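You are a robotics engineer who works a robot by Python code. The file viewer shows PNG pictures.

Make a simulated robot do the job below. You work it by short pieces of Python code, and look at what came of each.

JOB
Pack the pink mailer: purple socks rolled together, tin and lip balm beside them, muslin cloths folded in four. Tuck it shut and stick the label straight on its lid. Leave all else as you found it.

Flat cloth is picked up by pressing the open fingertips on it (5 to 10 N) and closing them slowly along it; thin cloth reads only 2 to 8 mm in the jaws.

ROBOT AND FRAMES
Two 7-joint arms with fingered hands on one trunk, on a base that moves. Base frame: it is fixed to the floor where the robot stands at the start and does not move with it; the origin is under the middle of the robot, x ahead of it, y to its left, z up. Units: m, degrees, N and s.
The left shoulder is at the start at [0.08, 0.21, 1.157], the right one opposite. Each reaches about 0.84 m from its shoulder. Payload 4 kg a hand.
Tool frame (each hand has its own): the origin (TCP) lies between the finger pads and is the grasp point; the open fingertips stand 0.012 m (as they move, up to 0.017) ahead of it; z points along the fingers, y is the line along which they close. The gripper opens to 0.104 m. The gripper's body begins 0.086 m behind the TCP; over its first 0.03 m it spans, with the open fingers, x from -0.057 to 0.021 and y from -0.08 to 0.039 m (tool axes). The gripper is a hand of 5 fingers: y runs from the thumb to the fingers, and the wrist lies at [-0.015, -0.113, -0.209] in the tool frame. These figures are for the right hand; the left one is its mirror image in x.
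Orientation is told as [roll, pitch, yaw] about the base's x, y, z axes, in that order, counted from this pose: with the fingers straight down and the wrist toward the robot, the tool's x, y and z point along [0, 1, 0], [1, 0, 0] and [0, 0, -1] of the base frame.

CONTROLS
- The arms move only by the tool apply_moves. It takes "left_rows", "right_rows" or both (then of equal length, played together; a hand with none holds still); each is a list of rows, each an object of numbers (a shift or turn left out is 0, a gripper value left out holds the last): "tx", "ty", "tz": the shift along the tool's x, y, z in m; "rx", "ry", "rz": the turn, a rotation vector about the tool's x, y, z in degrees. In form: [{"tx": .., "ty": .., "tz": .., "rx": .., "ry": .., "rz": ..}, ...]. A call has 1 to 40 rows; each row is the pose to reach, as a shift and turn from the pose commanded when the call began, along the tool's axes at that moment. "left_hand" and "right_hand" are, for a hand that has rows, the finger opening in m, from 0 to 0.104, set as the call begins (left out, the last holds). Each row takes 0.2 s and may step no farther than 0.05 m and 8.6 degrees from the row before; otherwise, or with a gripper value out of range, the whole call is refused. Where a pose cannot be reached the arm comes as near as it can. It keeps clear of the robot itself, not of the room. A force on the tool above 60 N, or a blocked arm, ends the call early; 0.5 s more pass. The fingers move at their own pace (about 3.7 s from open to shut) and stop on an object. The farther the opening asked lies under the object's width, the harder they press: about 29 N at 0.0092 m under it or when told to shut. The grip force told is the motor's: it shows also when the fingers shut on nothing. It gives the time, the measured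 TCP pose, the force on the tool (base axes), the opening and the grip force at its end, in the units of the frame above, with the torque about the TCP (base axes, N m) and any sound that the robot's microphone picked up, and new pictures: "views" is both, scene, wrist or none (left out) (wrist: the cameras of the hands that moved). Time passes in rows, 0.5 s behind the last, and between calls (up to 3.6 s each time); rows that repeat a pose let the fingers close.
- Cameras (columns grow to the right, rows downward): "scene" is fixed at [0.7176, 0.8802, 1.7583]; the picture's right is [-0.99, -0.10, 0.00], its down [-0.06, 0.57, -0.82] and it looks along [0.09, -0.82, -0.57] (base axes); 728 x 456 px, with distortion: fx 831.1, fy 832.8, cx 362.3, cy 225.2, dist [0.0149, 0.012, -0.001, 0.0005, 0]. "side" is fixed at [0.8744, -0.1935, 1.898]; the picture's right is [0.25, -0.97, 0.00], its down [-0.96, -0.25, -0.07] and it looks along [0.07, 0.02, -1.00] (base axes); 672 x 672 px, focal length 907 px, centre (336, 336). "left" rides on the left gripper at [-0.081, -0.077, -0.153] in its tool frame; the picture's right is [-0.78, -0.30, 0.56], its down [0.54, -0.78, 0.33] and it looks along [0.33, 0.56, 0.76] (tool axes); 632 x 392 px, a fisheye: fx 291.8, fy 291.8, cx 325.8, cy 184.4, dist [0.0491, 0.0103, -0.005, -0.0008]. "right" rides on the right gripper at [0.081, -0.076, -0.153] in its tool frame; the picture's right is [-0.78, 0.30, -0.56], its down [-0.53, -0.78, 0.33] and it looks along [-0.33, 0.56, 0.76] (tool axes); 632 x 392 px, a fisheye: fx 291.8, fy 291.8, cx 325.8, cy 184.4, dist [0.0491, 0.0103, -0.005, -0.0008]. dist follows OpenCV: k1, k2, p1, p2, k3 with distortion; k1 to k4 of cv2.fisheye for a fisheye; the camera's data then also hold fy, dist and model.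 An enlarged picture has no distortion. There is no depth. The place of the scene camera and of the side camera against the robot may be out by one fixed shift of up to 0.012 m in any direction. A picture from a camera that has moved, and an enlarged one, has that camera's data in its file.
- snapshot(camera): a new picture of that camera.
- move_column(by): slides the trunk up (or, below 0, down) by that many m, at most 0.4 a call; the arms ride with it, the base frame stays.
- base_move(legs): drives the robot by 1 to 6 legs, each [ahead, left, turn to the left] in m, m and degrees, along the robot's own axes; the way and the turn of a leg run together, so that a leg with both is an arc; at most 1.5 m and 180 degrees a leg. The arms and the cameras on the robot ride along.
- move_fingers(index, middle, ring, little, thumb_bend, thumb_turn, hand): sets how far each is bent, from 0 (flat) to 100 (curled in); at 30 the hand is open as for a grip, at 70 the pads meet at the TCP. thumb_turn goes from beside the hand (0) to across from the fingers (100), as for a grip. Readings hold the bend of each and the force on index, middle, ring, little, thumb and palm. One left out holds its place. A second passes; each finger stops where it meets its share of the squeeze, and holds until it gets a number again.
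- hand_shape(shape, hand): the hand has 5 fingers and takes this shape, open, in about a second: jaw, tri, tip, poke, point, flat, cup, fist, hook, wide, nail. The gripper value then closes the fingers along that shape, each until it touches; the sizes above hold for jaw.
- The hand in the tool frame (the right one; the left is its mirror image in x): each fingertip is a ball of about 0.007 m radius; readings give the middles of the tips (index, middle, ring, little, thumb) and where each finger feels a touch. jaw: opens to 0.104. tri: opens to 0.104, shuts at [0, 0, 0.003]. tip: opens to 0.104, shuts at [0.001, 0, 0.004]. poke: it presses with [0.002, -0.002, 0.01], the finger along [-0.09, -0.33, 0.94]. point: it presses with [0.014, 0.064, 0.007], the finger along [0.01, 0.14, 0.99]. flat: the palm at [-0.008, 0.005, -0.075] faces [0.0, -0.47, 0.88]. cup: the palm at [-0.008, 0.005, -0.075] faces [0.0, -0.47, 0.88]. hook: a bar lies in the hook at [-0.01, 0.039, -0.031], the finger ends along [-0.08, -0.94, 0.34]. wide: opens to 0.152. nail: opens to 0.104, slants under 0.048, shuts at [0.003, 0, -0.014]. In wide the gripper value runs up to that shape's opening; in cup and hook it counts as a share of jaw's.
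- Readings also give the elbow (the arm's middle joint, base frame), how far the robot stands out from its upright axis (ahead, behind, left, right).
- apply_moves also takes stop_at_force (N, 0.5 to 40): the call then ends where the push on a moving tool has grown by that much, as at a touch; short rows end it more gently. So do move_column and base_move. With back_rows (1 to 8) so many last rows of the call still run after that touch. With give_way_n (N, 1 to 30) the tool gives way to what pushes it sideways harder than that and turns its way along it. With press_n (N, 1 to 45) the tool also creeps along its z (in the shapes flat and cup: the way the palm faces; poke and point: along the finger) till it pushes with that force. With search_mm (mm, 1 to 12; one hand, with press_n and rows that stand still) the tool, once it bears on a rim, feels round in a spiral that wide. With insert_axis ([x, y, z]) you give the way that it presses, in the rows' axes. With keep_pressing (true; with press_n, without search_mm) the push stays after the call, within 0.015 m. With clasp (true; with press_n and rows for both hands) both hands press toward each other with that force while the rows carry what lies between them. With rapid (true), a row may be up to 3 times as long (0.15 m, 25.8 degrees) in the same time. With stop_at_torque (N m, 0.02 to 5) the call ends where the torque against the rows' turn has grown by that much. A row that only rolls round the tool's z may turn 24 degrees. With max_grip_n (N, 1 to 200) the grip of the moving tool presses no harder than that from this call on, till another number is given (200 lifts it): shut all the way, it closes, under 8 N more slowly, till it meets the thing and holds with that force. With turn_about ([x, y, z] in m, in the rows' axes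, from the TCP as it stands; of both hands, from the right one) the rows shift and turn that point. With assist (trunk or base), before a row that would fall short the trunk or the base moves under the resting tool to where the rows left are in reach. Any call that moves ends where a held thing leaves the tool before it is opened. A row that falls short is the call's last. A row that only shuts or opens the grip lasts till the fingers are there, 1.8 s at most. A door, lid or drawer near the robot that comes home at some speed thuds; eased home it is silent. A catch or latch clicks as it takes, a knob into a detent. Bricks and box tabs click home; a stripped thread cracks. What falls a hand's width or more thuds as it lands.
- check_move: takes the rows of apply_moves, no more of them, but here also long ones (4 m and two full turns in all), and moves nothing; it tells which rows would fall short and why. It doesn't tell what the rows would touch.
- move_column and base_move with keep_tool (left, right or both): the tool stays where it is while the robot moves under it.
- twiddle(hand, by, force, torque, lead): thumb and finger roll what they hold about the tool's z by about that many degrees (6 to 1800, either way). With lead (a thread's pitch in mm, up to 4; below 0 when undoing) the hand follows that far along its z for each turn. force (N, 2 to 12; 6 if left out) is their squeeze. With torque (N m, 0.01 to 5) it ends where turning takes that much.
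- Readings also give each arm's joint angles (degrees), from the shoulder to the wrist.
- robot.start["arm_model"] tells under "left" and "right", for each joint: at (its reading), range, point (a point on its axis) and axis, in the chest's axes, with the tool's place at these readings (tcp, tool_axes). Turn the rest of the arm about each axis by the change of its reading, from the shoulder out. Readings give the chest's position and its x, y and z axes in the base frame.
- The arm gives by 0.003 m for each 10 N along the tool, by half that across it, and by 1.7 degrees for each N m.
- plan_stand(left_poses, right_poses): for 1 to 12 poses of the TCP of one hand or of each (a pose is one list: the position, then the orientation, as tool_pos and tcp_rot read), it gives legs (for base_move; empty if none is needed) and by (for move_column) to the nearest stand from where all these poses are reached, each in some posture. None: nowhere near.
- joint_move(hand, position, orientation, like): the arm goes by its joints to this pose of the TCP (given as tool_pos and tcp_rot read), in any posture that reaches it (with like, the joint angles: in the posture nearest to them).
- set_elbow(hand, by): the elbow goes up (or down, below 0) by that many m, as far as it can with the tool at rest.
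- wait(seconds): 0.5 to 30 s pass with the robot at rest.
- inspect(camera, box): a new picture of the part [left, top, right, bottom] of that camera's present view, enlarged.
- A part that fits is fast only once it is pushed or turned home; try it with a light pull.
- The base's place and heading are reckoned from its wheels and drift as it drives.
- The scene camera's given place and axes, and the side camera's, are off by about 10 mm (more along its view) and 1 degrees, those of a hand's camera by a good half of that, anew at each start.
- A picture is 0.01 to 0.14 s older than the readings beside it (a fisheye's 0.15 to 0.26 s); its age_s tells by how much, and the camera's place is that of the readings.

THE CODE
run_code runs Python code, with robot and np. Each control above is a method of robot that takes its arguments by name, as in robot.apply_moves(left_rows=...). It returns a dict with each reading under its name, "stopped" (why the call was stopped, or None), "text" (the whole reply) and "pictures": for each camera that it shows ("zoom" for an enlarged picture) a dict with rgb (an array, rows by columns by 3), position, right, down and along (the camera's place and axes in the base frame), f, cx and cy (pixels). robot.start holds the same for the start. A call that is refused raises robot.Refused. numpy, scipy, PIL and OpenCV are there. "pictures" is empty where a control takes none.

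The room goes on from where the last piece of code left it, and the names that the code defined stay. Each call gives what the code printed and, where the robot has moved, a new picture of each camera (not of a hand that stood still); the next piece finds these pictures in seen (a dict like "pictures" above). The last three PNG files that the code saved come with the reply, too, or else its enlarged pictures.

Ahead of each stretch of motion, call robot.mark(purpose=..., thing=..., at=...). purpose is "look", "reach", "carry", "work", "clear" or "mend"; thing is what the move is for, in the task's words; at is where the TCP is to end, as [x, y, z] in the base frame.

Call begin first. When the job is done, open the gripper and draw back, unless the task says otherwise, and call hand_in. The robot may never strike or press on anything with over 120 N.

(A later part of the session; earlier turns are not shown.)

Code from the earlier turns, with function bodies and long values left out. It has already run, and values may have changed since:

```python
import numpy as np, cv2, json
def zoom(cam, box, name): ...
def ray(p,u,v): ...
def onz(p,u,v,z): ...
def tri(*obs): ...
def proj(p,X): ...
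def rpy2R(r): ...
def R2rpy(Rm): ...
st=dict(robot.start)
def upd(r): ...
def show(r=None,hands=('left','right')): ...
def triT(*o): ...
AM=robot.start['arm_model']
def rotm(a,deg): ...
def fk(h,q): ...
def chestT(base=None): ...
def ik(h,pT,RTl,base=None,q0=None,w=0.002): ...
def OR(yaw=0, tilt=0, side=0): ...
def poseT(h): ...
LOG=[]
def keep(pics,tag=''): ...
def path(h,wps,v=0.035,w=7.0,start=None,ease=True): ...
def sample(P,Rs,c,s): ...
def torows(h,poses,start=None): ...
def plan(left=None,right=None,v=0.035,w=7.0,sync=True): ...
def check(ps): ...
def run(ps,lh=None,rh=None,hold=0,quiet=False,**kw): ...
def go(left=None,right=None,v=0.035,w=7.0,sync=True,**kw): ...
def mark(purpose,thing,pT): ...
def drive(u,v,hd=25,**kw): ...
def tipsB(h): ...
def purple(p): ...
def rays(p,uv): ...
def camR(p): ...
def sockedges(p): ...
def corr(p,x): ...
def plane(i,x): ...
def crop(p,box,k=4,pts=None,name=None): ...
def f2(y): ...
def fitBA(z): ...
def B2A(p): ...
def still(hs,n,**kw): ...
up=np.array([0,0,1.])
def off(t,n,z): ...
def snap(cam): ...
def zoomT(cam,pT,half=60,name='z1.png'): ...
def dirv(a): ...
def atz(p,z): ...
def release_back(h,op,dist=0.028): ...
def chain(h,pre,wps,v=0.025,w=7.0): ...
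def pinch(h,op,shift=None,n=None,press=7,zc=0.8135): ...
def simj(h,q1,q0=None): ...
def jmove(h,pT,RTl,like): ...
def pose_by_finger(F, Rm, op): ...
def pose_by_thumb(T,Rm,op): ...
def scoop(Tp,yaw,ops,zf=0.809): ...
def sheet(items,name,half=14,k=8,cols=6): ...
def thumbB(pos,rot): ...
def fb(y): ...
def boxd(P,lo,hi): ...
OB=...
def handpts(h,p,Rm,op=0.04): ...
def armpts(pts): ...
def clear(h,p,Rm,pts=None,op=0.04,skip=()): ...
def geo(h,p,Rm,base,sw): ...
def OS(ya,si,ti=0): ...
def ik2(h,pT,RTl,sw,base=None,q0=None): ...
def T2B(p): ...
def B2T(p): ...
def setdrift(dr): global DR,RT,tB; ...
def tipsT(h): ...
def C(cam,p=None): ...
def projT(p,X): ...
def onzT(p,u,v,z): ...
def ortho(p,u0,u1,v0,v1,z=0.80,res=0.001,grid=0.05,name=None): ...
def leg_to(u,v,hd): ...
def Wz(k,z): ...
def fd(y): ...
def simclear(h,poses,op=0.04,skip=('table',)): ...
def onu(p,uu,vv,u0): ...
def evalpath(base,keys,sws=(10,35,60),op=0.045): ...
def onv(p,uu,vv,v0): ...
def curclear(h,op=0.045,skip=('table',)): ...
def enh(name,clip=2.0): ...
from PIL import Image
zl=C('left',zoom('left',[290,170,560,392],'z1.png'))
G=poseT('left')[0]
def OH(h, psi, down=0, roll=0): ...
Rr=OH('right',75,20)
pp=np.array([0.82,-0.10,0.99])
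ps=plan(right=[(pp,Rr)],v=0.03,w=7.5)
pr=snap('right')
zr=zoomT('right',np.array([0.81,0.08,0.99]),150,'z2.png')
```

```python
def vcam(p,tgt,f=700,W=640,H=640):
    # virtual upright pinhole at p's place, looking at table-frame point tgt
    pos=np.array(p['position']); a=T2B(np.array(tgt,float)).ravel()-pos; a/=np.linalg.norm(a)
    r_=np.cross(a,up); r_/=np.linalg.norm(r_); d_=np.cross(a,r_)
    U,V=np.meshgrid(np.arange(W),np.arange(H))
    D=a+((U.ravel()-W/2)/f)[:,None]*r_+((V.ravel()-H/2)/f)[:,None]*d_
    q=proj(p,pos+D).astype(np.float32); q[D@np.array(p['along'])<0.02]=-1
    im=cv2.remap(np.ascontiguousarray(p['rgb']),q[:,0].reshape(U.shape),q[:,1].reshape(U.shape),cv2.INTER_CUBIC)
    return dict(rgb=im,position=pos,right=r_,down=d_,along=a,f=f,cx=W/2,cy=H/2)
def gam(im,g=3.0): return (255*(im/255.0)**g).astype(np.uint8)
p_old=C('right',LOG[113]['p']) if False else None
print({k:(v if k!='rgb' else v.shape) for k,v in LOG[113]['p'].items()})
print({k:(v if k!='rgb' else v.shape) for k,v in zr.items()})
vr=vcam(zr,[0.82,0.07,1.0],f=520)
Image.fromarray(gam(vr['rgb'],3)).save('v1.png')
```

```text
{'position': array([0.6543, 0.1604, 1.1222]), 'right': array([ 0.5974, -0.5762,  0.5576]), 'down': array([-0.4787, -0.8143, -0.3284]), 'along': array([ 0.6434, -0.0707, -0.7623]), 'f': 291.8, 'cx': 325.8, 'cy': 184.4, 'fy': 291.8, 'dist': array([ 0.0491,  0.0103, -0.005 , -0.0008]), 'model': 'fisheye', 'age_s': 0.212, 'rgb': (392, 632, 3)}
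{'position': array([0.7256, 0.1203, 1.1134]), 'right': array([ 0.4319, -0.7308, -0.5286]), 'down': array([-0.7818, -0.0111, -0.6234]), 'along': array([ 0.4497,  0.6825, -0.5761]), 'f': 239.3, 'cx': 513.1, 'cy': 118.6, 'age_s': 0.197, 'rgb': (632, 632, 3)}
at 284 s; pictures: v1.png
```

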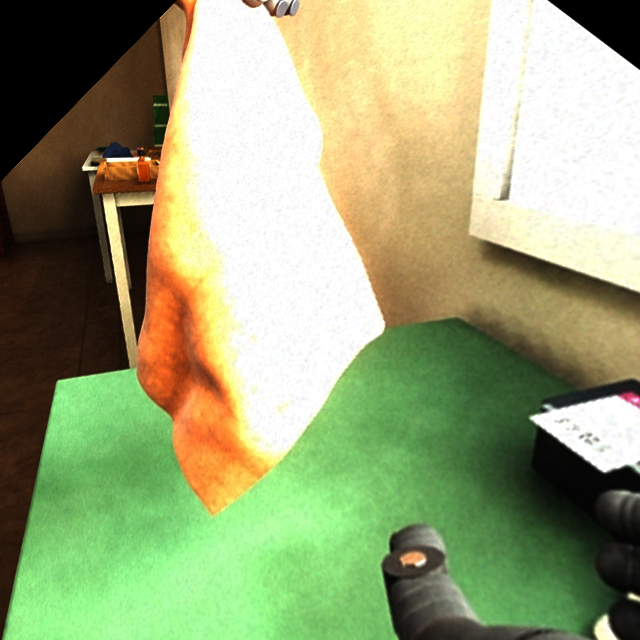

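```python
def aszoom(p,f,cx,cy):
    return {k:p[k] for k in('position','right','down','along')}|dict(f=f,cx=cx,cy=cy,rgb=np.zeros((632,632,3),np.uint8))
zo=C('right',aszoom(LOG[113]['p'],246.2,527.9,527.9))
for a_,b_ in [((233,150),(395,167)),((118,378),(428,303)),((190,315),(425,262))]:
    X,e=triT((zo,*a_),(zr,*b_)); print(X,e,np.linalg.norm(X-G),'left pix',projT(zl,X))
pl=snap('left')
zl2=C('left',zoom('left',[300,130,562,392],'z1.png'))
# the other table at the left
for px in [(228,333),(310,330)]: print(onzT(zr,*px,0.0))
print(onzT(zr,274,405,0.8),onzT(zr,410,133,0.8))
```

```text
[0.8615 0.0653 0.9894] [0.0015, 0.0015] 0.19427155403738083 left pix [[200.414  296.6315]]
[0.7475 0.0597 0.8909] [0.0026, 0.0026] 0.2865348261238177 left pix [[469.6449 437.4246]]
[0.7729 0.0209 0.9491] [0.0081, 0.0081] 0.2363777417067875 left pix [[386.5489 300.2232]]
[0.6348 3.6043 0.    ]
[0.715  2.1519 0.    ]
[0.6222 0.4606 0.8   ] [1.2183 0.4645 0.8   ]
at 284 s; pictures: z1.png
```

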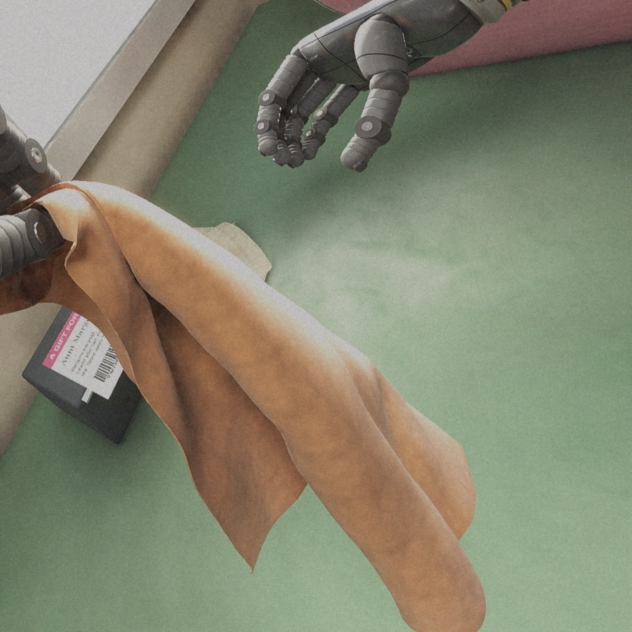

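```python
X4=np.array([0.8615,0.0653,0.9894])
z4=zoomT('right',X4,55,'z2.png')
v4=vcam(z4,X4,f=1900)
Image.fromarray(np.hstack([gam(v4['rgb'],1),gam(v4['rgb'],8)])).save('v1.png')
```

```text
at 284 s; pictures: z2.png, v1.png
```

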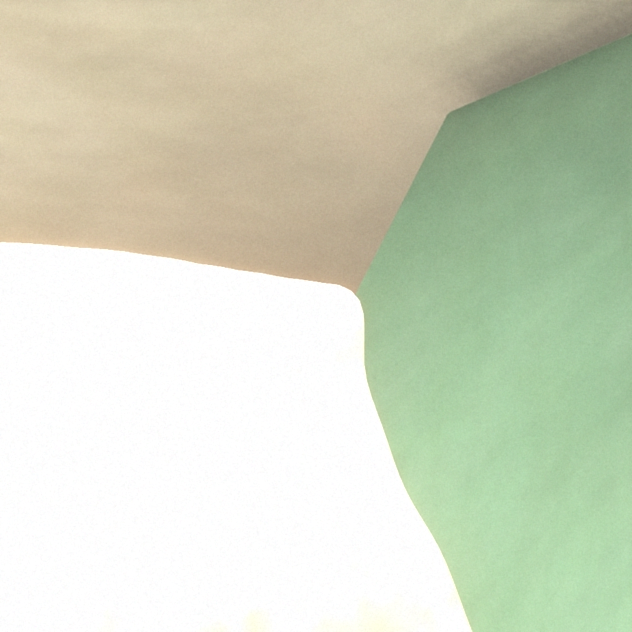

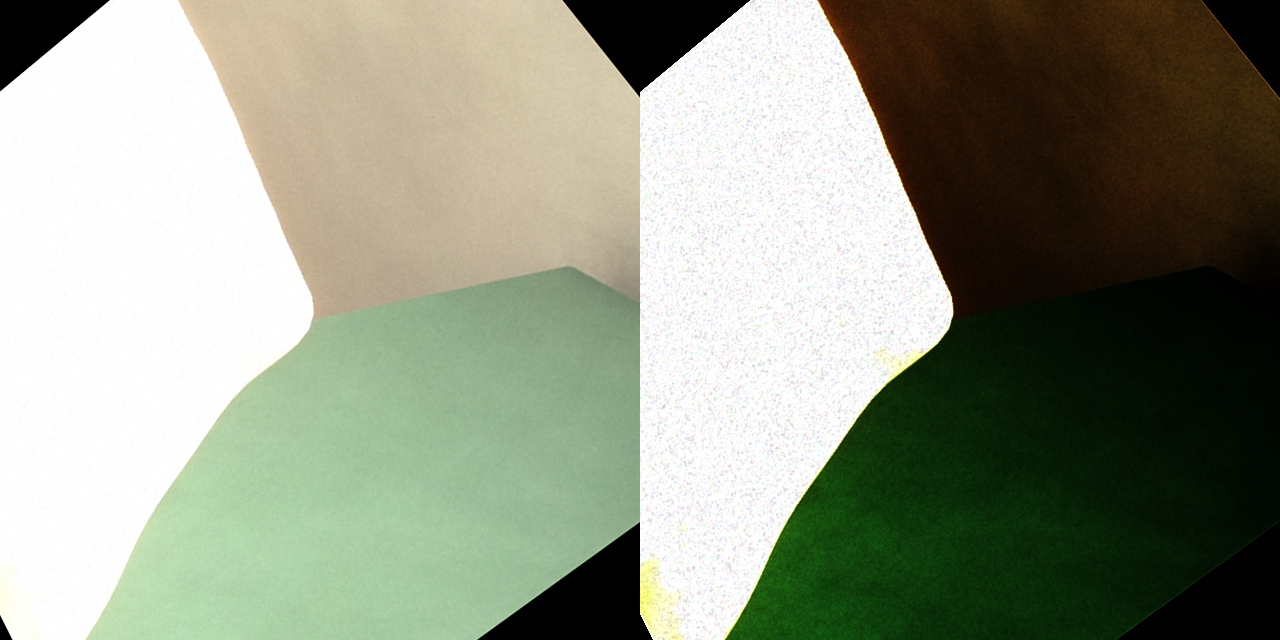

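```python
def margin(h,q):
    rg=np.array(AM[h]['range']); return np.minimum(q-rg[:,0],rg[:,1]-q).min()
for P_,yaw,ti in [([0.88,0.22,1.16],55,30),([0.88,0.25,1.16],70,30),([0.90,0.18,1.16],45,35),([0.88,0.25,1.16],90,20)]:
    ps=plan(left=[(np.array(P_),OR(yaw,ti))],v=0.02,w=6)
    q=np.array(st['left_joint angles'])
    for p,Rm in ps['left']: q,e,er,pts=ik('left',p,Rm,q0=q)
    print(P_,yaw,ti,len(ps['left']),q.round(0),round(e,4),[x.round(2) for x in (pts[3],pts[5])],check(ps).split('\n')[0])
for P_,psi in [([0.83,0.20,0.94],20),([0.83,0.20,0.94],35),([0.84,0.22,0.94],50)]:
    for sw in (10,40):
        s=ik2('right',np.array(P_),OH('right',psi,0),sw)
        print(P_,psi,sw,None if s is None else (s[0].round(0),round(s[1],4),s[2][3].round(2),s[2][5].round(2)))
```

```text
[0.88, 0.22, 1.16] 55 30 19 [  -8.   36.  -30.   92.  -54. -109.   62.] 0.0 [array([0.58, 0.24, 1.11]), array([0.75, 0.06, 1.28])] every row is in reach
[0.88, 0.25, 1.16] 70 30 22 [ -14.   40.  -17.   82.  -63. -113.   66.] 0.0 [array([0.59, 0.21, 1.12]), array([0.8 , 0.06, 1.28])] every row is in reach
[0.9, 0.18, 1.16] 45 35 18 [ -10.   35.  -32.   91.  -55. -101.   62.] 0.0 [array([0.57, 0.23, 1.1 ]), array([0.74, 0.04, 1.27])] every row is in reach
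[0.88, 0.25, 1.16] 90 20 25 [ -33.   54.   21.   66.  -82. -113.   72.] 0.0 [array([0.61, 0.12, 1.17]), array([0.86, 0.07, 1.32])] every row is in reach
[0.83, 0.2, 0.94] 20 10 None
[0.83, 0.2, 0.94] 20 40 None
[0.83, 0.2, 0.94] 35 10 (array([-59.,  31., -13.,  22.,  85.,  72.,  40.]), np.float64(0.0), array([ 0.49, -0.06,  1.09]), array([0.59, 0.17, 0.92]))
[0.83, 0.2, 0.94] 35 40 (array([-51.,  34., -50.,  22., 113.,  78.,  41.]), np.float64(0.0), array([ 0.53, -0.06,  1.1 ]), array([0.59, 0.17, 0.92]))
[0.84, 0.22, 0.94] 50 10 (array([-50.,  25., -16.,  31.,  70.,  56.,  43.]), np.float64(0.0), array([ 0.49, -0.09,  1.08]), array([0.62, 0.13, 0.92]))
[0.84, 0.22, 0.94] 50 40 (array([-36.,  30., -57.,  31.,  99.,  64.,  42.]), np.float64(0.0), array([ 0.54, -0.1 ,  1.09]), array([0.62, 0.13, 0.92]))
at 284 s; pictures: scene, side
```

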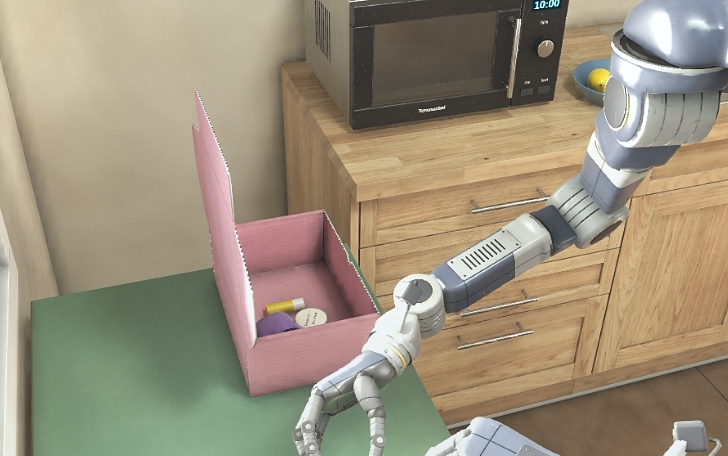

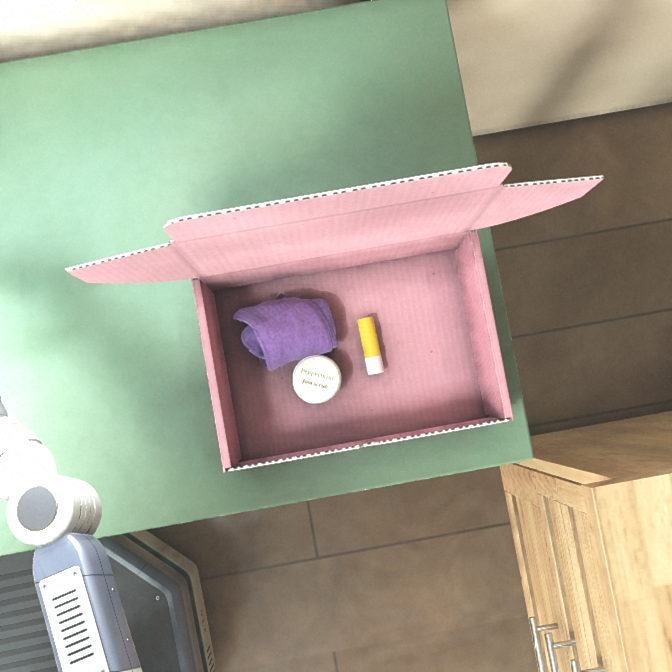

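```python
Lh=np.array([0.89,0.13,1.17]); RLh=OR(48,40)
ps=plan(left=[(Lh,RLh)],v=0.02,w=6)
print(check(ps))
mark('carry','orange muslin cloth',Lh)
r=run(ps,hold=3)
pl=snap('left'); pr=snap('right')
zrA=zoomT('right',np.array([0.87,0.12,1.0]),130,'z2.png')
zlA=zoomT('left',np.array([0.87,0.12,1.0]),140,'z1.png')
vr=vcam(zrA,[0.87,0.12,1.0],f=650)
Image.fromarray(gam(vr['rgb'],2)).save('v1.png')
```

```text
every row is in reach
left fingertips at the last pose, as now bent (base frame): [[0.754, 0.489, 1.169], [0.738, 0.493, 1.168], [0.72, 0.494, 1.17], [0.705, 0.499, 1.187], [0.745, 0.48, 1.161]]
t 288.0 stopped: None
  left T [0.8892 0.1299 1.1711] rot [-0.3, -40.1, 73.8] F [-1.3, -0.3, -1.0] open 0.0 grip 14.1 ff [0.0, 0.0, 0.0, 0.0, 0.0, 0.0] elbowT [0.5862 0.1974 1.114 ] q [-19.6, 39.0, -32.7, 82.6, -61.9, -108.2, 67.7]
  base T [0.337  0.0398] 25.2 chest z 1.358
    ["left joints allow a turn about the tool's z of: [280.0, -110.0]"]
at 292 s; pictures: scene, left, side, z2.png, z1.png, v1.png
```

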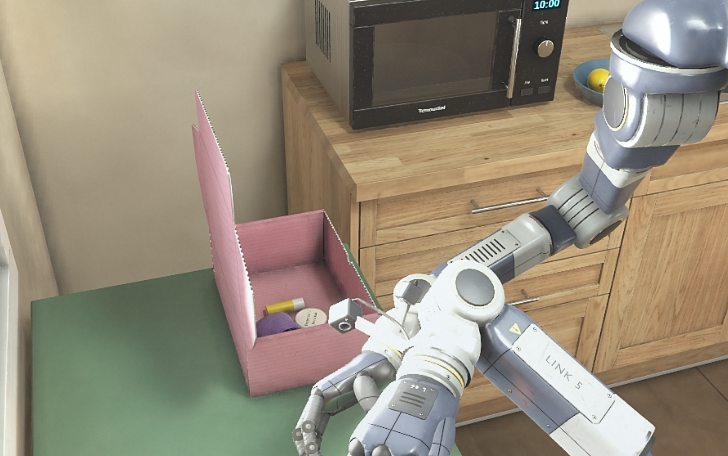

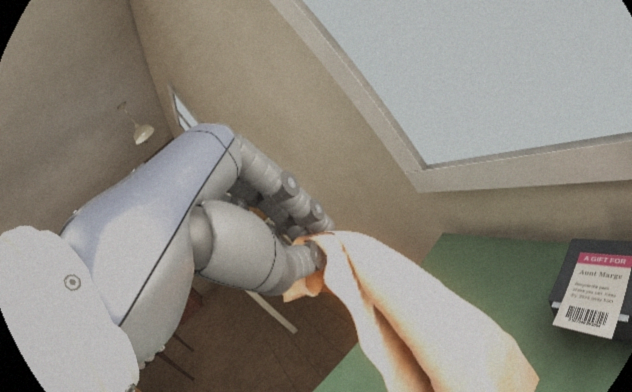

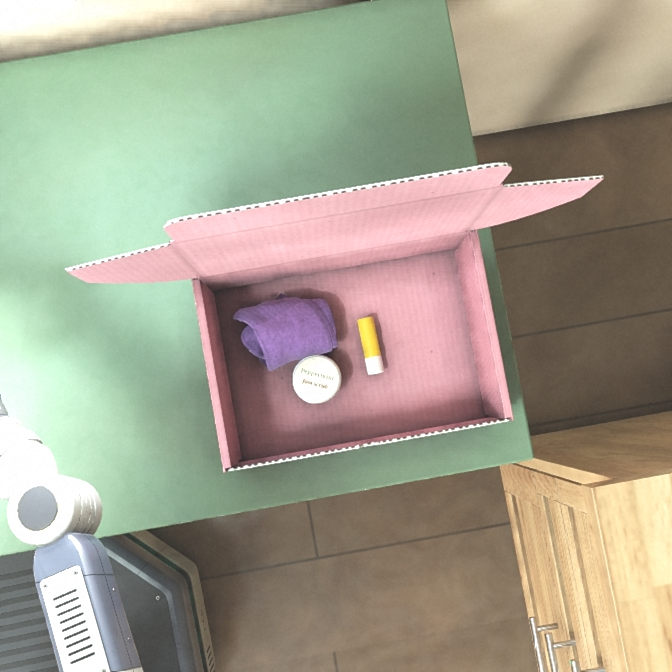

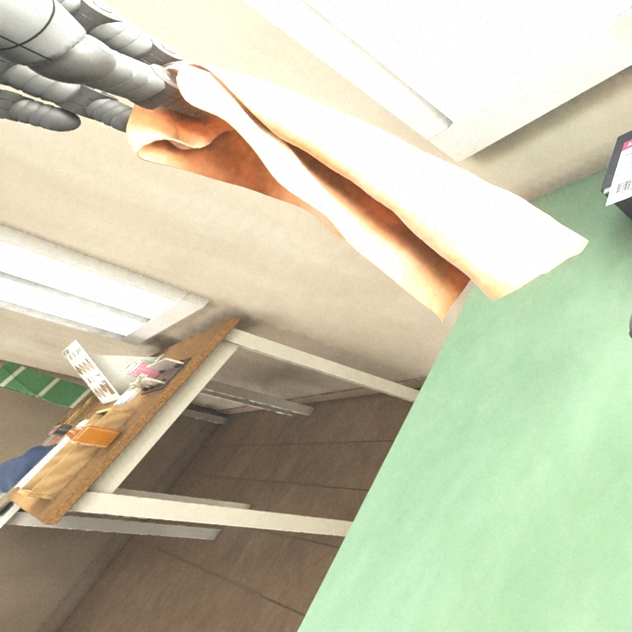

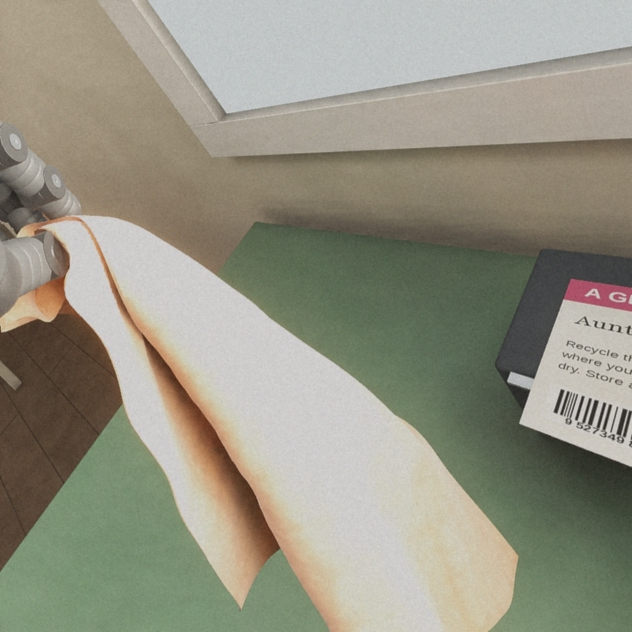

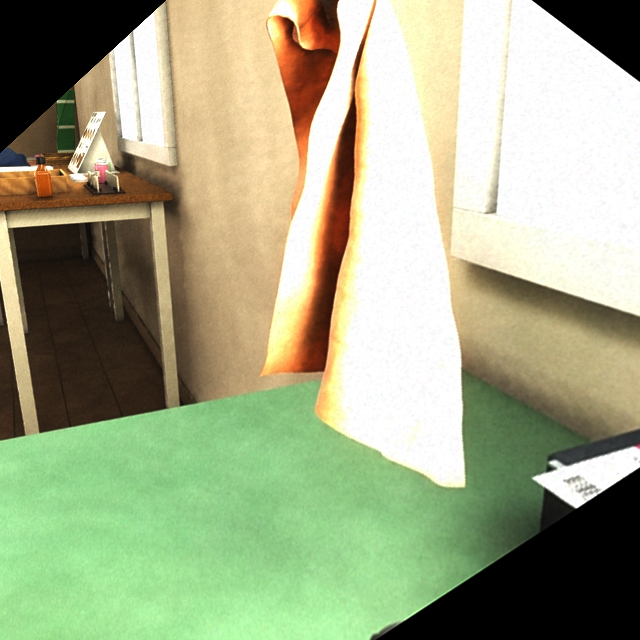

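```python
X2,e=triT((zrA,442,320),(zlA,241,609)); print(X2,e,np.linalg.norm(X2-poseT('left')[0]))
def rayT(p,u,v):
    o=B2T(np.array(p['position'])); X=onzT(p,u,v,o[2]-0.1); d=X-o
    # make sure it points forward
    al=B2T(np.array(p['position'])+np.array(p['along']))-o
    if d@al<0: d=-d
    return o,d/np.linalg.norm(d)
def linedir(p1,a1,b1,p2,a2,b2):
    n1=np.cross(rayT(p1,*a1)[1],rayT(p1,*b1)[1]); n2=np.cross(rayT(p2,*a2)[1],rayT(p2,*b2)[1])
    n1/=np.linalg.norm(n1); n2/=np.linalg.norm(n2)
    d=np.cross(n1,n2); s=np.linalg.norm(d); d/=s
    if np.cross(rayT(p1,*a1)[1],d)@n1<0: d=-d
    return d,round(s,2)
print('edge up',linedir(zrA,(442,320),(400,288),zlA,(241,609),(205,555)))
print('edge in',linedir(zrA,(442,320),(466,286),zlA,(241,609),(268,560)))
zr2=zoomT('right',X2,40,'z2.png'); zl2=zoomT('left',X2,45,'z1.png')
LAB=[zlA,pl]
```

```text
[0.8336 0.121  0.9734] [0.0009, 0.0009] 0.20559441180709473
edge up (array([ 0.1373, -0.0979,  0.9857]), np.float64(0.27))
edge in (array([ 0.9837,  0.0671, -0.1667]), np.float64(0.59))
at 292 s; pictures: z2.png, z1.png
```

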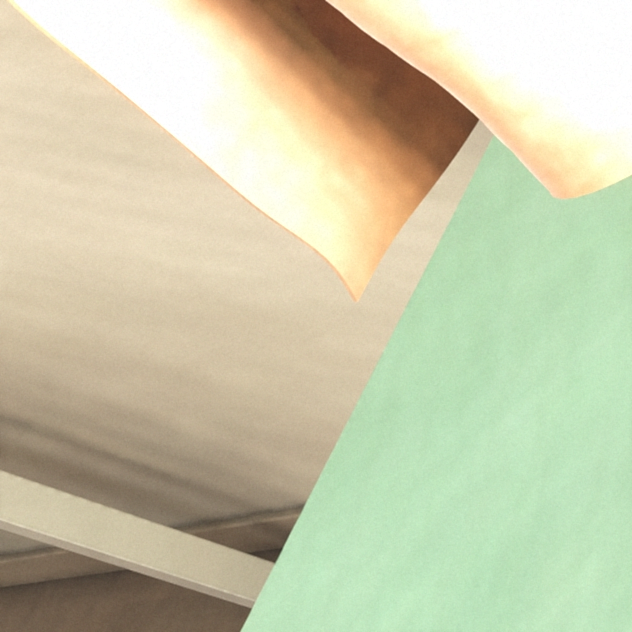

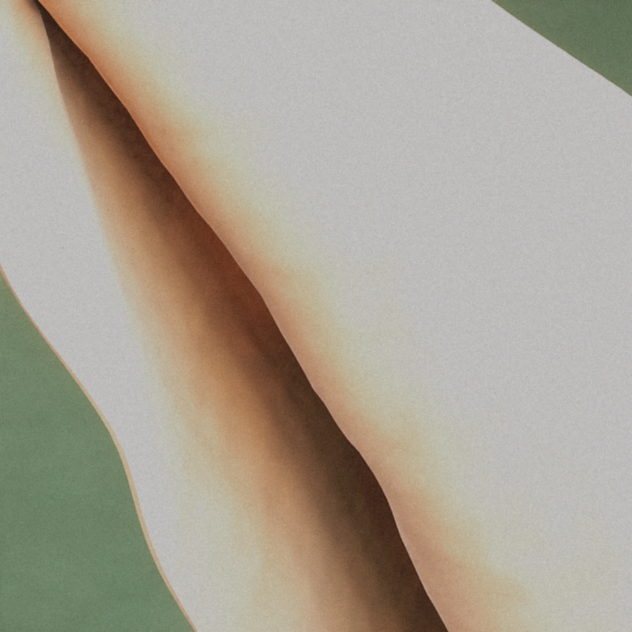

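```python
e_up=np.array([0.137,-0.098,0.986]); e_in=np.array([0.984,0.067,-0.167])
Gp=X2+0.019*e_in+0.02*e_up
for psi in (25,35):
    Rg=OH('right',psi,5)
    pre=Gp-0.05*dirv(10)
    ps=plan(right=[(np.array([0.785,0.02,0.99]),OH('right',psi+15,10)),(pre,Rg),(Gp,Rg)],v=0.02,w=6)
    q=np.array(st['right_joint angles'])
    for p,Rm in ps['right']:
        q,e,er,pts=ik('right',p,Rm,q0=q)
    print(psi,Gp,q.round(0),e,len(ps['right']),check(ps))
```

```text
25 [0.855  0.1203 0.9899] [  99.  -21. -140.   54.   69.   60.   17.] 8.042250263774523e-07 15 right hand would fall short: row 3, 4, 5, 6, 7, 8, 9, 10, 11, 12, 13, 14, 15 (row 3: joint 1 at its end (1 is at the shoulder); short by 0.016 m and 5.0 degrees; another posture of the arm reaches the last pose; with assist the robot looks for a place from which the rows are in reach)
right fingertips at the last pose, as now bent (base frame): [[0.747, 0.447, 0.995], [0.746, 0.445, 0.978], [0.743, 0.441, 0.963], [0.736, 0.429, 0.949], [0.696, 0.487, 0.989]]
35 [0.855  0.1203 0.9899] [  96.  -14. -137.   62.   70.   48.   17.] 9.533174203503866e-07 15 right hand would fall short: row 3, 4, 5, 6, 7, 8, 9, 10, 11, 12, 13, 14, 15 (row 3: joint 1 at its end (1 is at the shoulder); short by 0.006 m and 1.0 degrees; another posture of the arm reaches the last pose; with assist the robot looks for a place from which the rows are in reach)
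right fingertips at the last pose, as now bent (base frame): [[0.749, 0.452, 0.995], [0.749, 0.45, 0.978], [0.747, 0.445, 0.963], [0.742, 0.433, 0.949], [0.692, 0.483, 0.989]]
at 292 s; pictures: scene, side
```

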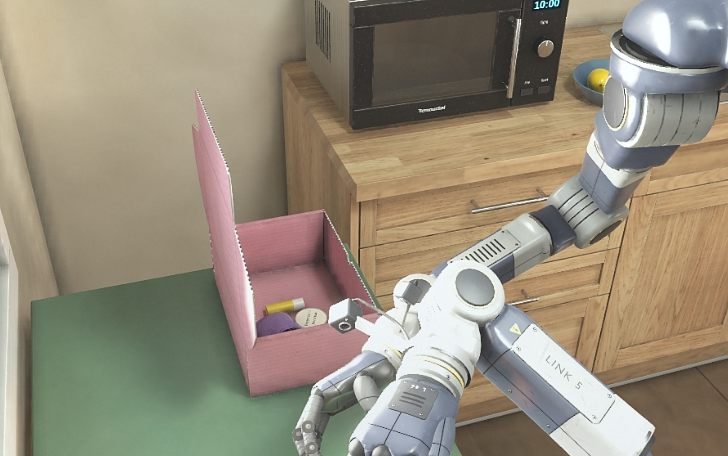

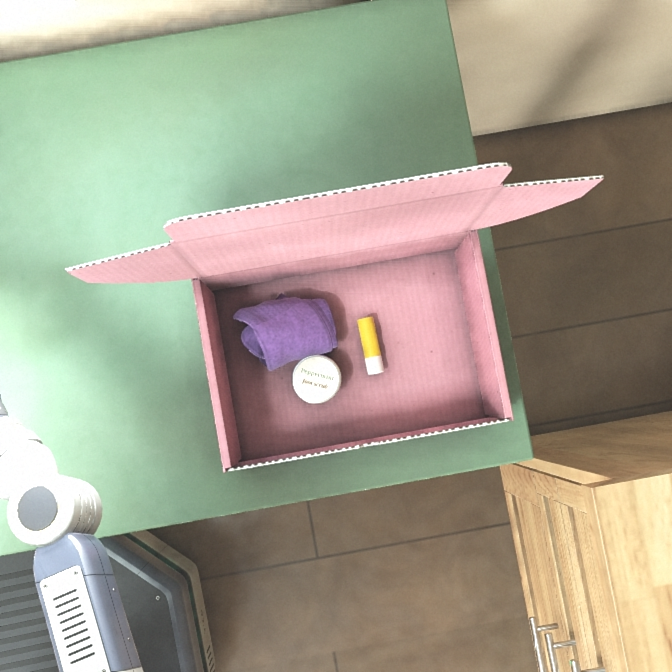

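```python
Rg=OH('right',30,5)
pre=Gp-0.065*dirv(20)
for sw in (10,30,50,70):
    s=ik2('right',pre,Rg,sw); print(sw,s[0].round(0),round(s[1],4),s[2][3].round(2),s[2][5].round(2))
    q0=np.array(st['right_joint angles']); c,A=chestT()
    print('   ',[(c+A@fk('right',q0+(s[0]-q0)*f)[0]).round(2).tolist() for f in np.linspace(0,1,7)])
for wps in ([([0.81,0.0,0.96],70,15),([0.805,0.07,0.97],55,10)],[([0.81,0.02,0.93],75,15),([0.805,0.08,0.95],60,10)]):
    Rg=OH('right',35,5)
    ps=plan(right=[(np.array(a),OH('right',b,c_)) for a,b,c_ in wps]+[(Gp-0.045*dirv(15),Rg),(Gp,Rg)],v=0.02,w=6)
    print(check(ps).split('\n')[0])
```

```text
10 [-15.   8. -56.  69.  96.  75.  13.] 0.0 [ 0.45 -0.18  1.06] [0.56 0.09 0.99]
    [[0.82, -0.1, 0.99], [0.88, -0.06, 1.01], [0.92, -0.02, 1.02], [0.92, 0.03, 1.03], [0.9, 0.07, 1.02], [0.86, 0.09, 1.01], [0.79, 0.1, 0.99]]
30 [  1.  18. -88.  69. 112.  86.  16.] 0.0 [ 0.51 -0.19  1.07] [0.56 0.09 0.99]
    [[0.82, -0.1, 0.99], [0.87, -0.06, 0.99], [0.9, -0.02, 0.99], [0.9, 0.02, 0.99], [0.89, 0.06, 0.99], [0.85, 0.08, 0.99], [0.79, 0.1, 0.99]]
50 [  -1.   30. -102.   69.  129.   96.   22.] 0.0 [ 0.57 -0.19  1.1 ] [0.56 0.09 0.99]
    [[0.82, -0.1, 0.99], [0.86, -0.06, 0.98], [0.89, -0.02, 0.97], [0.89, 0.02, 0.97], [0.88, 0.05, 0.97], [0.85, 0.08, 0.97], [0.79, 0.1, 0.99]]
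70 [  -7.   40. -114.   69.  147.  103.   30.] 0.0 [ 0.62 -0.17  1.14] [0.56 0.09 0.99]
    [[0.82, -0.1, 0.99], [0.86, -0.06, 0.98], [0.88, -0.02, 0.96], [0.88, 0.02, 0.95], [0.87, 0.05, 0.94], [0.84, 0.07, 0.96], [0.79, 0.1, 0.99]]
right hand would fall short: row 7, 8, 9, 10, 11, 12, 13, 14, 15, 16 (row 7: joint 1, 5 at its end (1 is at the shoulder); short by 0.015 m and 3.0 degrees; another posture of the arm reaches the last pose; with assist the robot looks for a place from which the rows are in reach)
right hand would fall short: row 9, 10, 11, 12, 13, 14, 15, 16, 17, 18 (row 9: joint 1, 5 at its end (1 is at the shoulder); short by 0.01 m and 3.0 degrees; another posture of the arm reaches the last pose; with assist the robot looks for a place from which the rows are in reach)
at 292 s; pictures: scene, side
```

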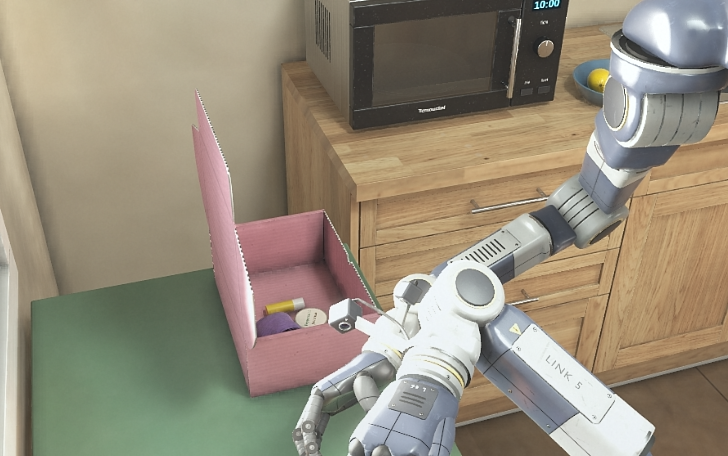

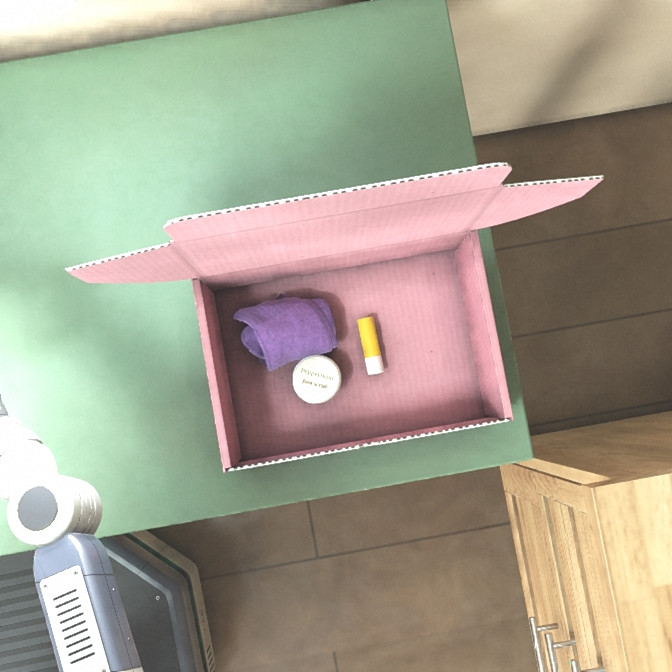

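```python
q0=np.array(st['right_joint angles']); c,A=chestT()
for P_,psi,dn in [([0.76,0.02,0.98],55,10),([0.76,0.05,0.97],50,10),([0.75,0.06,0.96],45,10),([0.77,0.0,0.98],60,10)]:
  for sw in (45,60):
    s=ik2('right',np.array(P_),OH('right',psi,dn),sw); print(P_,psi,sw,s[0].round(0),round(s[1],4),s[2][3].round(2),s[2][5].round(2))
    print('   ',[(c+A@fk('right',q0+(s[0]-q0)*f)[0]).round(2).tolist() for f in np.linspace(0,1,7)])
```

```text
[0.76, 0.02, 0.98] 55 45 [  57.   39. -145.   91.  109.   63.   23.] 0.0038 [ 0.52 -0.35  1.14] [ 0.55 -0.08  1.  ]
    [[0.82, -0.1, 0.99], [0.83, -0.07, 0.98], [0.83, -0.04, 0.97], [0.82, -0.01, 0.96], [0.8, 0.0, 0.96], [0.79, 0.02, 0.97], [0.76, 0.02, 0.98]]
[0.76, 0.02, 0.98] 55 60 [  56.   40. -145.   91.  110.   64.   24.] 0.0038 [ 0.52 -0.35  1.14] [ 0.55 -0.08  1.  ]
    [[0.82, -0.1, 0.99], [0.83, -0.07, 0.98], [0.83, -0.04, 0.97], [0.82, -0.01, 0.96], [0.8, 0.0, 0.96], [0.79, 0.02, 0.97], [0.76, 0.02, 0.98]]
[0.76, 0.05, 0.97] 50 45 [  54.   30. -141.   86.  108.   67.   19.] 0.0 [ 0.5  -0.31  1.11] [ 0.54 -0.04  0.99]
    [[0.82, -0.1, 0.99], [0.83, -0.06, 0.98], [0.83, -0.03, 0.96], [0.83, -0.0, 0.96], [0.81, 0.02, 0.96], [0.79, 0.04, 0.96], [0.76, 0.05, 0.97]]
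[0.76, 0.05, 0.97] 50 60 [  40.   36. -139.   87.  118.   77.   23.] 0.0 [ 0.56 -0.31  1.13] [ 0.54 -0.04  0.99]
    [[0.82, -0.1, 0.99], [0.83, -0.06, 0.98], [0.83, -0.02, 0.96], [0.83, 0.01, 0.96], [0.81, 0.03, 0.95], [0.79, 0.04, 0.96], [0.76, 0.05, 0.97]]
[0.75, 0.06, 0.96] 45 45 [  40.   28. -136.   83.  115.   79.   20.] 0.0 [ 0.53 -0.28  1.1 ] [ 0.52 -0.01  0.98]
    [[0.82, -0.1, 0.99], [0.84, -0.06, 0.98], [0.84, -0.02, 0.96], [0.83, 0.01, 0.95], [0.81, 0.04, 0.95], [0.79, 0.05, 0.95], [0.75, 0.06, 0.96]]
[0.75, 0.06, 0.96] 45 60 [  27.   35. -136.   83.  126.   88.   25.] 0.0 [ 0.58 -0.27  1.12] [ 0.52 -0.01  0.98]
    [[0.82, -0.1, 0.99], [0.84, -0.05, 0.98], [0.84, -0.01, 0.96], [0.83, 0.02, 0.95], [0.81, 0.04, 0.94], [0.78, 0.06, 0.95], [0.75, 0.06, 0.96]]
[0.77, 0.0, 0.98] 60 45 [  74.   39. -145.   91.   94.   45.   29.] 0.0026 [ 0.46 -0.37  1.14] [ 0.57 -0.12  1.  ]
    [[0.82, -0.1, 0.99], [0.82, -0.08, 0.97], [0.82, -0.06, 0.96], [0.81, -0.04, 0.96], [0.81, -0.03, 0.96], [0.79, -0.01, 0.97], [0.77, 0.0, 0.98]]
[0.77, 0.0, 0.98] 60 60 [  72.   40. -145.   91.   95.   46.   29.] 0.0026 [ 0.47 -0.37  1.14] [ 0.57 -0.12  1.  ]
    [[0.82, -0.1, 0.99], [0.82, -0.08, 0.97], [0.82, -0.06, 0.96], [0.81, -0.04, 0.96], [0.81, -0.02, 0.96], [0.79, -0.01, 0.97], [0.77, 0.0, 0.98]]
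at 292 s; pictures: none, as the robot has not moved
```

```python
P_=np.array([0.76,0.05,0.97]); Rm=OH('right',48,8)
s=ik2('right',P_,Rm,50)
mark('reach','orange muslin cloth corner',Gp)
r=jmove('right',P_,Rm,s[0])
zrB=zoomT('right',X2,70,'z2.png'); zlB=zoomT('left',np.array([0.87,0.12,1.0]),140,'z1.png')
print(projT(zrB,X2),projT(zlB,X2))
Rg=OH('right',30,3)
ps=plan(right=[(Gp-0.04*dirv(15),Rg),(Gp,Rg)],v=0.015,w=5)
print(check(ps).split('\n')[0])
```

```text
t 294.8 stopped: None
  right T [0.7602 0.0507 0.9701] rot [82.0, 0.1, -16.8] F [2.3, -1.0, -0.1] open 0.0479 grip 0.0 ff [0.1, 0.0, 0.1, 0.0, 0.0, 0.1] elbowT [ 0.5174 -0.304   1.106 ] q [48.0, 30.0, -139.2, 84.7, 110.1, 73.2, 21.6]
  base T [0.337  0.0398] 25.2 chest z 1.3578
[[350.9387 291.8429]] [[241.8397 608.8842]]
every row is in reach
at 295 s; pictures: scene, right, side, z2.png, z1.png
```

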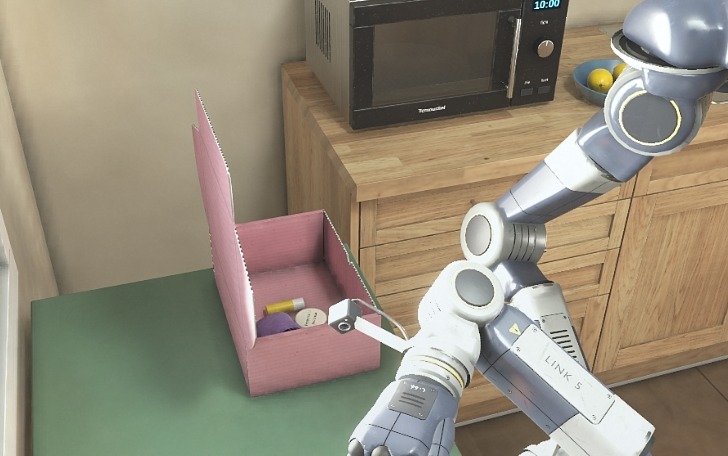

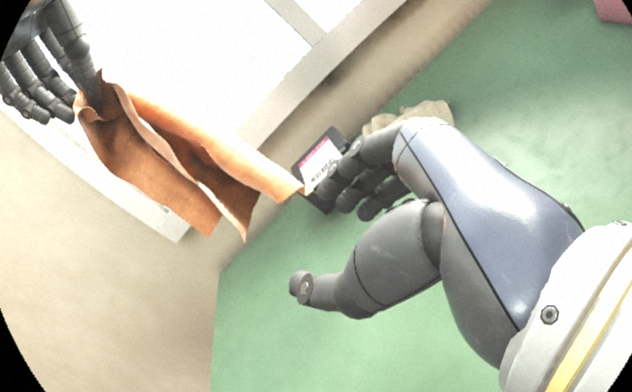

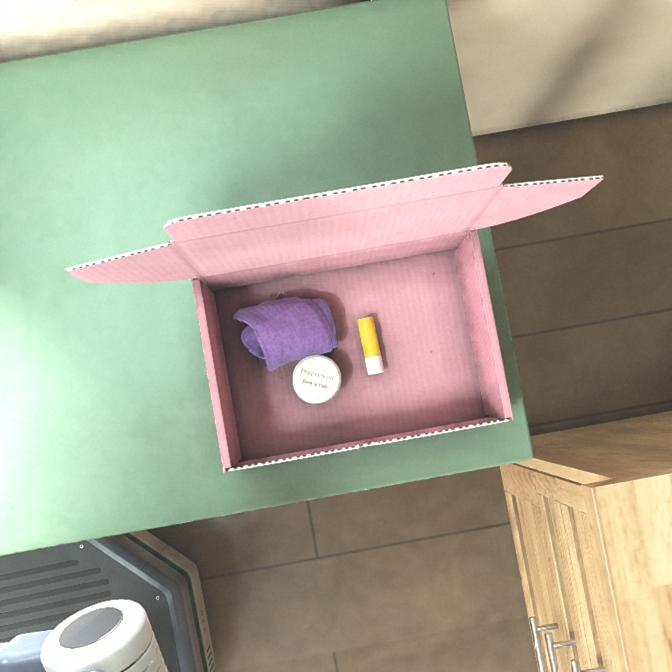

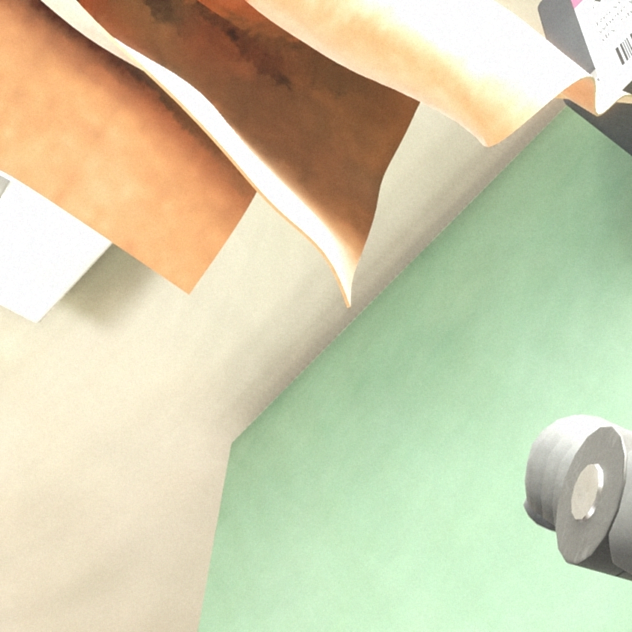

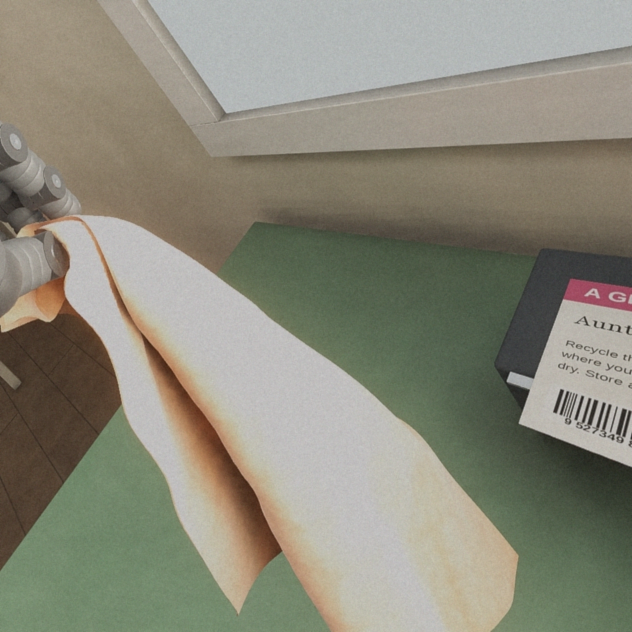

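```python
X2,e=triT((zrB,349,307),(zlB,239,613),(zrA,442,320)); print(X2,e)
print('edge in',linedir(zrB,(349,307),(383,175),zlB,(239,613),(266,563)), linedir(zrB,(349,307),(383,175),zrA,(442,320),(466,286)))
print('edge up',linedir(zrB,(349,307),(290,222),zlB,(239,613),(205,558)), linedir(zrB,(349,307),(290,222),zrA,(442,320),(400,288)))
Gp=X2+0.019*e_in+0.02*e_up
Rg=OH('right',28,3)
r=go(right=[(Gp-0.04*dirv(12),Rg),(Gp,Rg)],v=0.015,w=5,rh=0.04)
zrB=zoomT('right',Gp,60,'z2.png'); zlB=zoomT('left',np.array([0.87,0.12,1.0]),140,'z1.png')
```

```text
[0.8328 0.1227 0.972 ] [0.0012, 0.0015, 0.0022]
edge in (array([ 0.9812,  0.081 , -0.1751]), np.float64(0.51)) (array([ 0.9852,  0.0551, -0.1623]), np.float64(0.1))
edge up (array([ 0.1045, -0.3461,  0.9323]), np.float64(0.83)) (array([-0.007 , -0.3852,  0.9228]), np.float64(0.69))
t 298.0 stopped: None
  right T [0.8539 0.1215 0.9882] rot [87.1, -0.2, -36.7] F [2.6, -0.3, 1.9] open 0.0395 grip 0.0 ff [0.0, 0.0, 0.0, 0.1, 0.0, 0.0] elbowT [ 0.5397 -0.1509  1.085 ] q [-19.1, 25.6, -66.8, 54.1, 114.4, 81.9, 21.0]
  base T [0.337  0.0398] 25.2 chest z 1.3585
    ["right joints allow a turn about the tool's z of: [80.0, -360.0]"]
at 299 s; pictures: scene, right, side, z2.png, z1.png
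```

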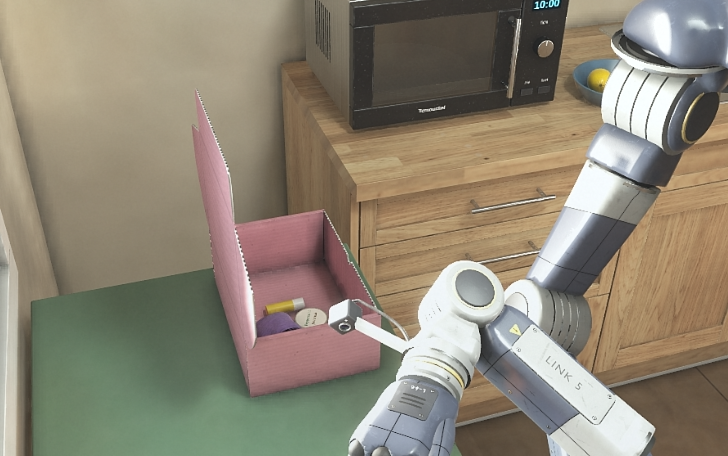

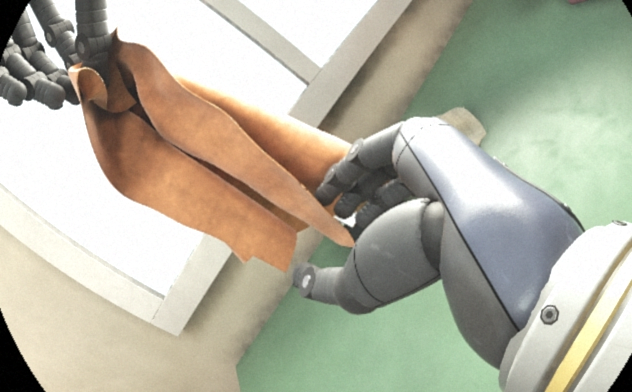

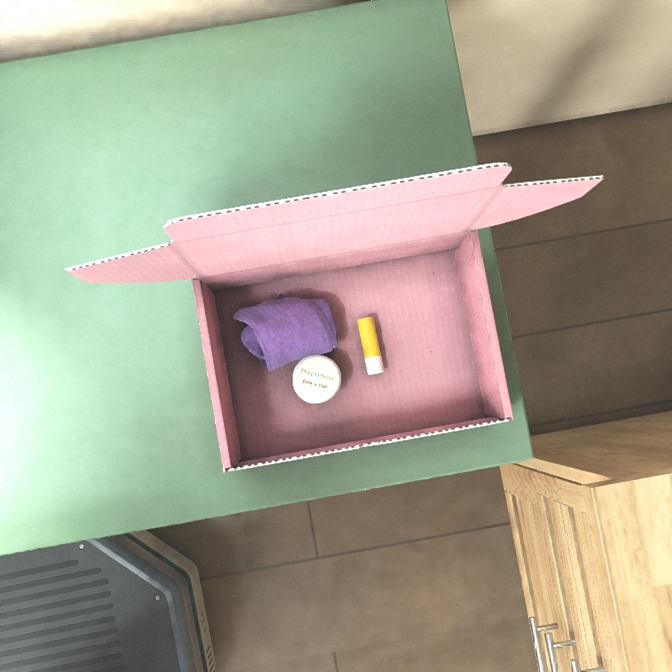

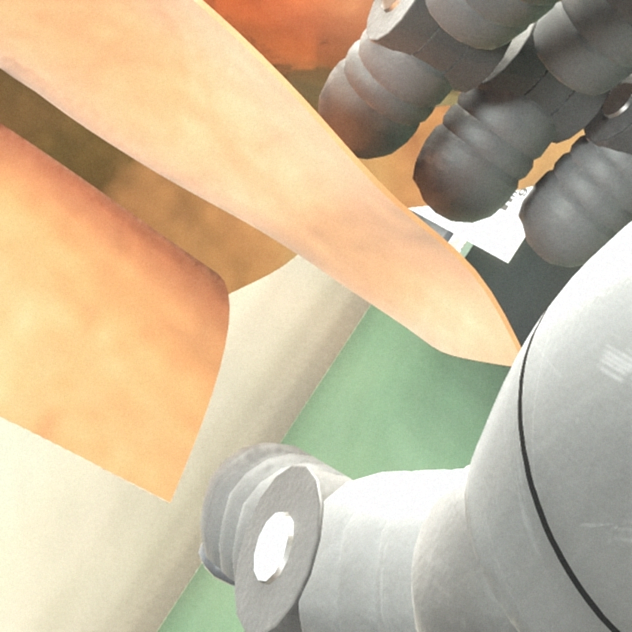

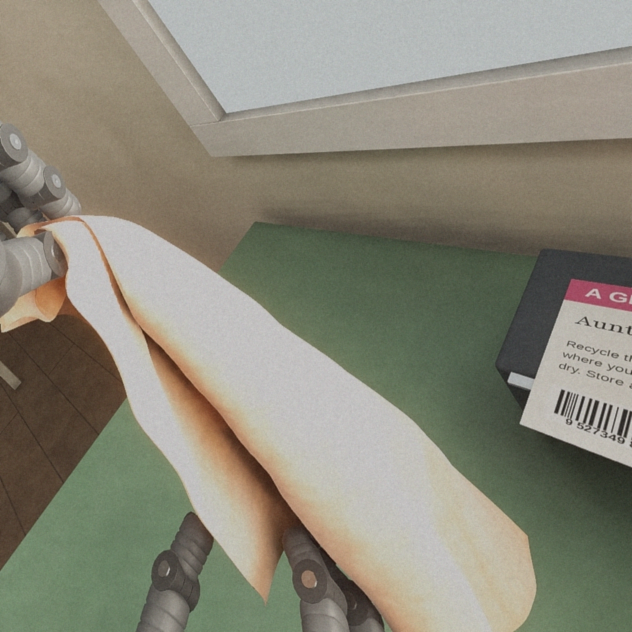

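```python
r=still(('right',),8,rh=0.0,max_grip_n=12)
print(st['right_fingertips'],st['right_bend'])
zrB=zoomT('right',Gp,60,'z2.png')
```

```text
t 301.8 stopped: None
  right T [0.8539 0.1215 0.9879] rot [87.1, -0.2, -36.7] F [2.4, 0.3, 2.3] open 0.0 grip 11.8 ff [0.0, 0.1, 0.0, 0.0, 0.0, 0.1] elbowT [ 0.5397 -0.1509  1.085 ] q [-19.2, 25.6, -66.8, 54.1, 114.3, 81.9, 21.1]
  base T [0.337  0.0398] 25.2 chest z 1.3585
    ["right joints allow a turn about the tool's z of: [80.0, -360.0]"]
[[0.0065, 0.005, 0.0051], [-0.0121, 0.0011, 0.0037], [-0.0268, 0.0001, -0.0001], [-0.0425, 0.0024, -0.0127], [0.0004, -0.0049, 0.0035]] [67.0, 71.0, 72.0, 72.0, 32.0, 100.0]
at 304 s; pictures: scene, right, side, z2.png
```

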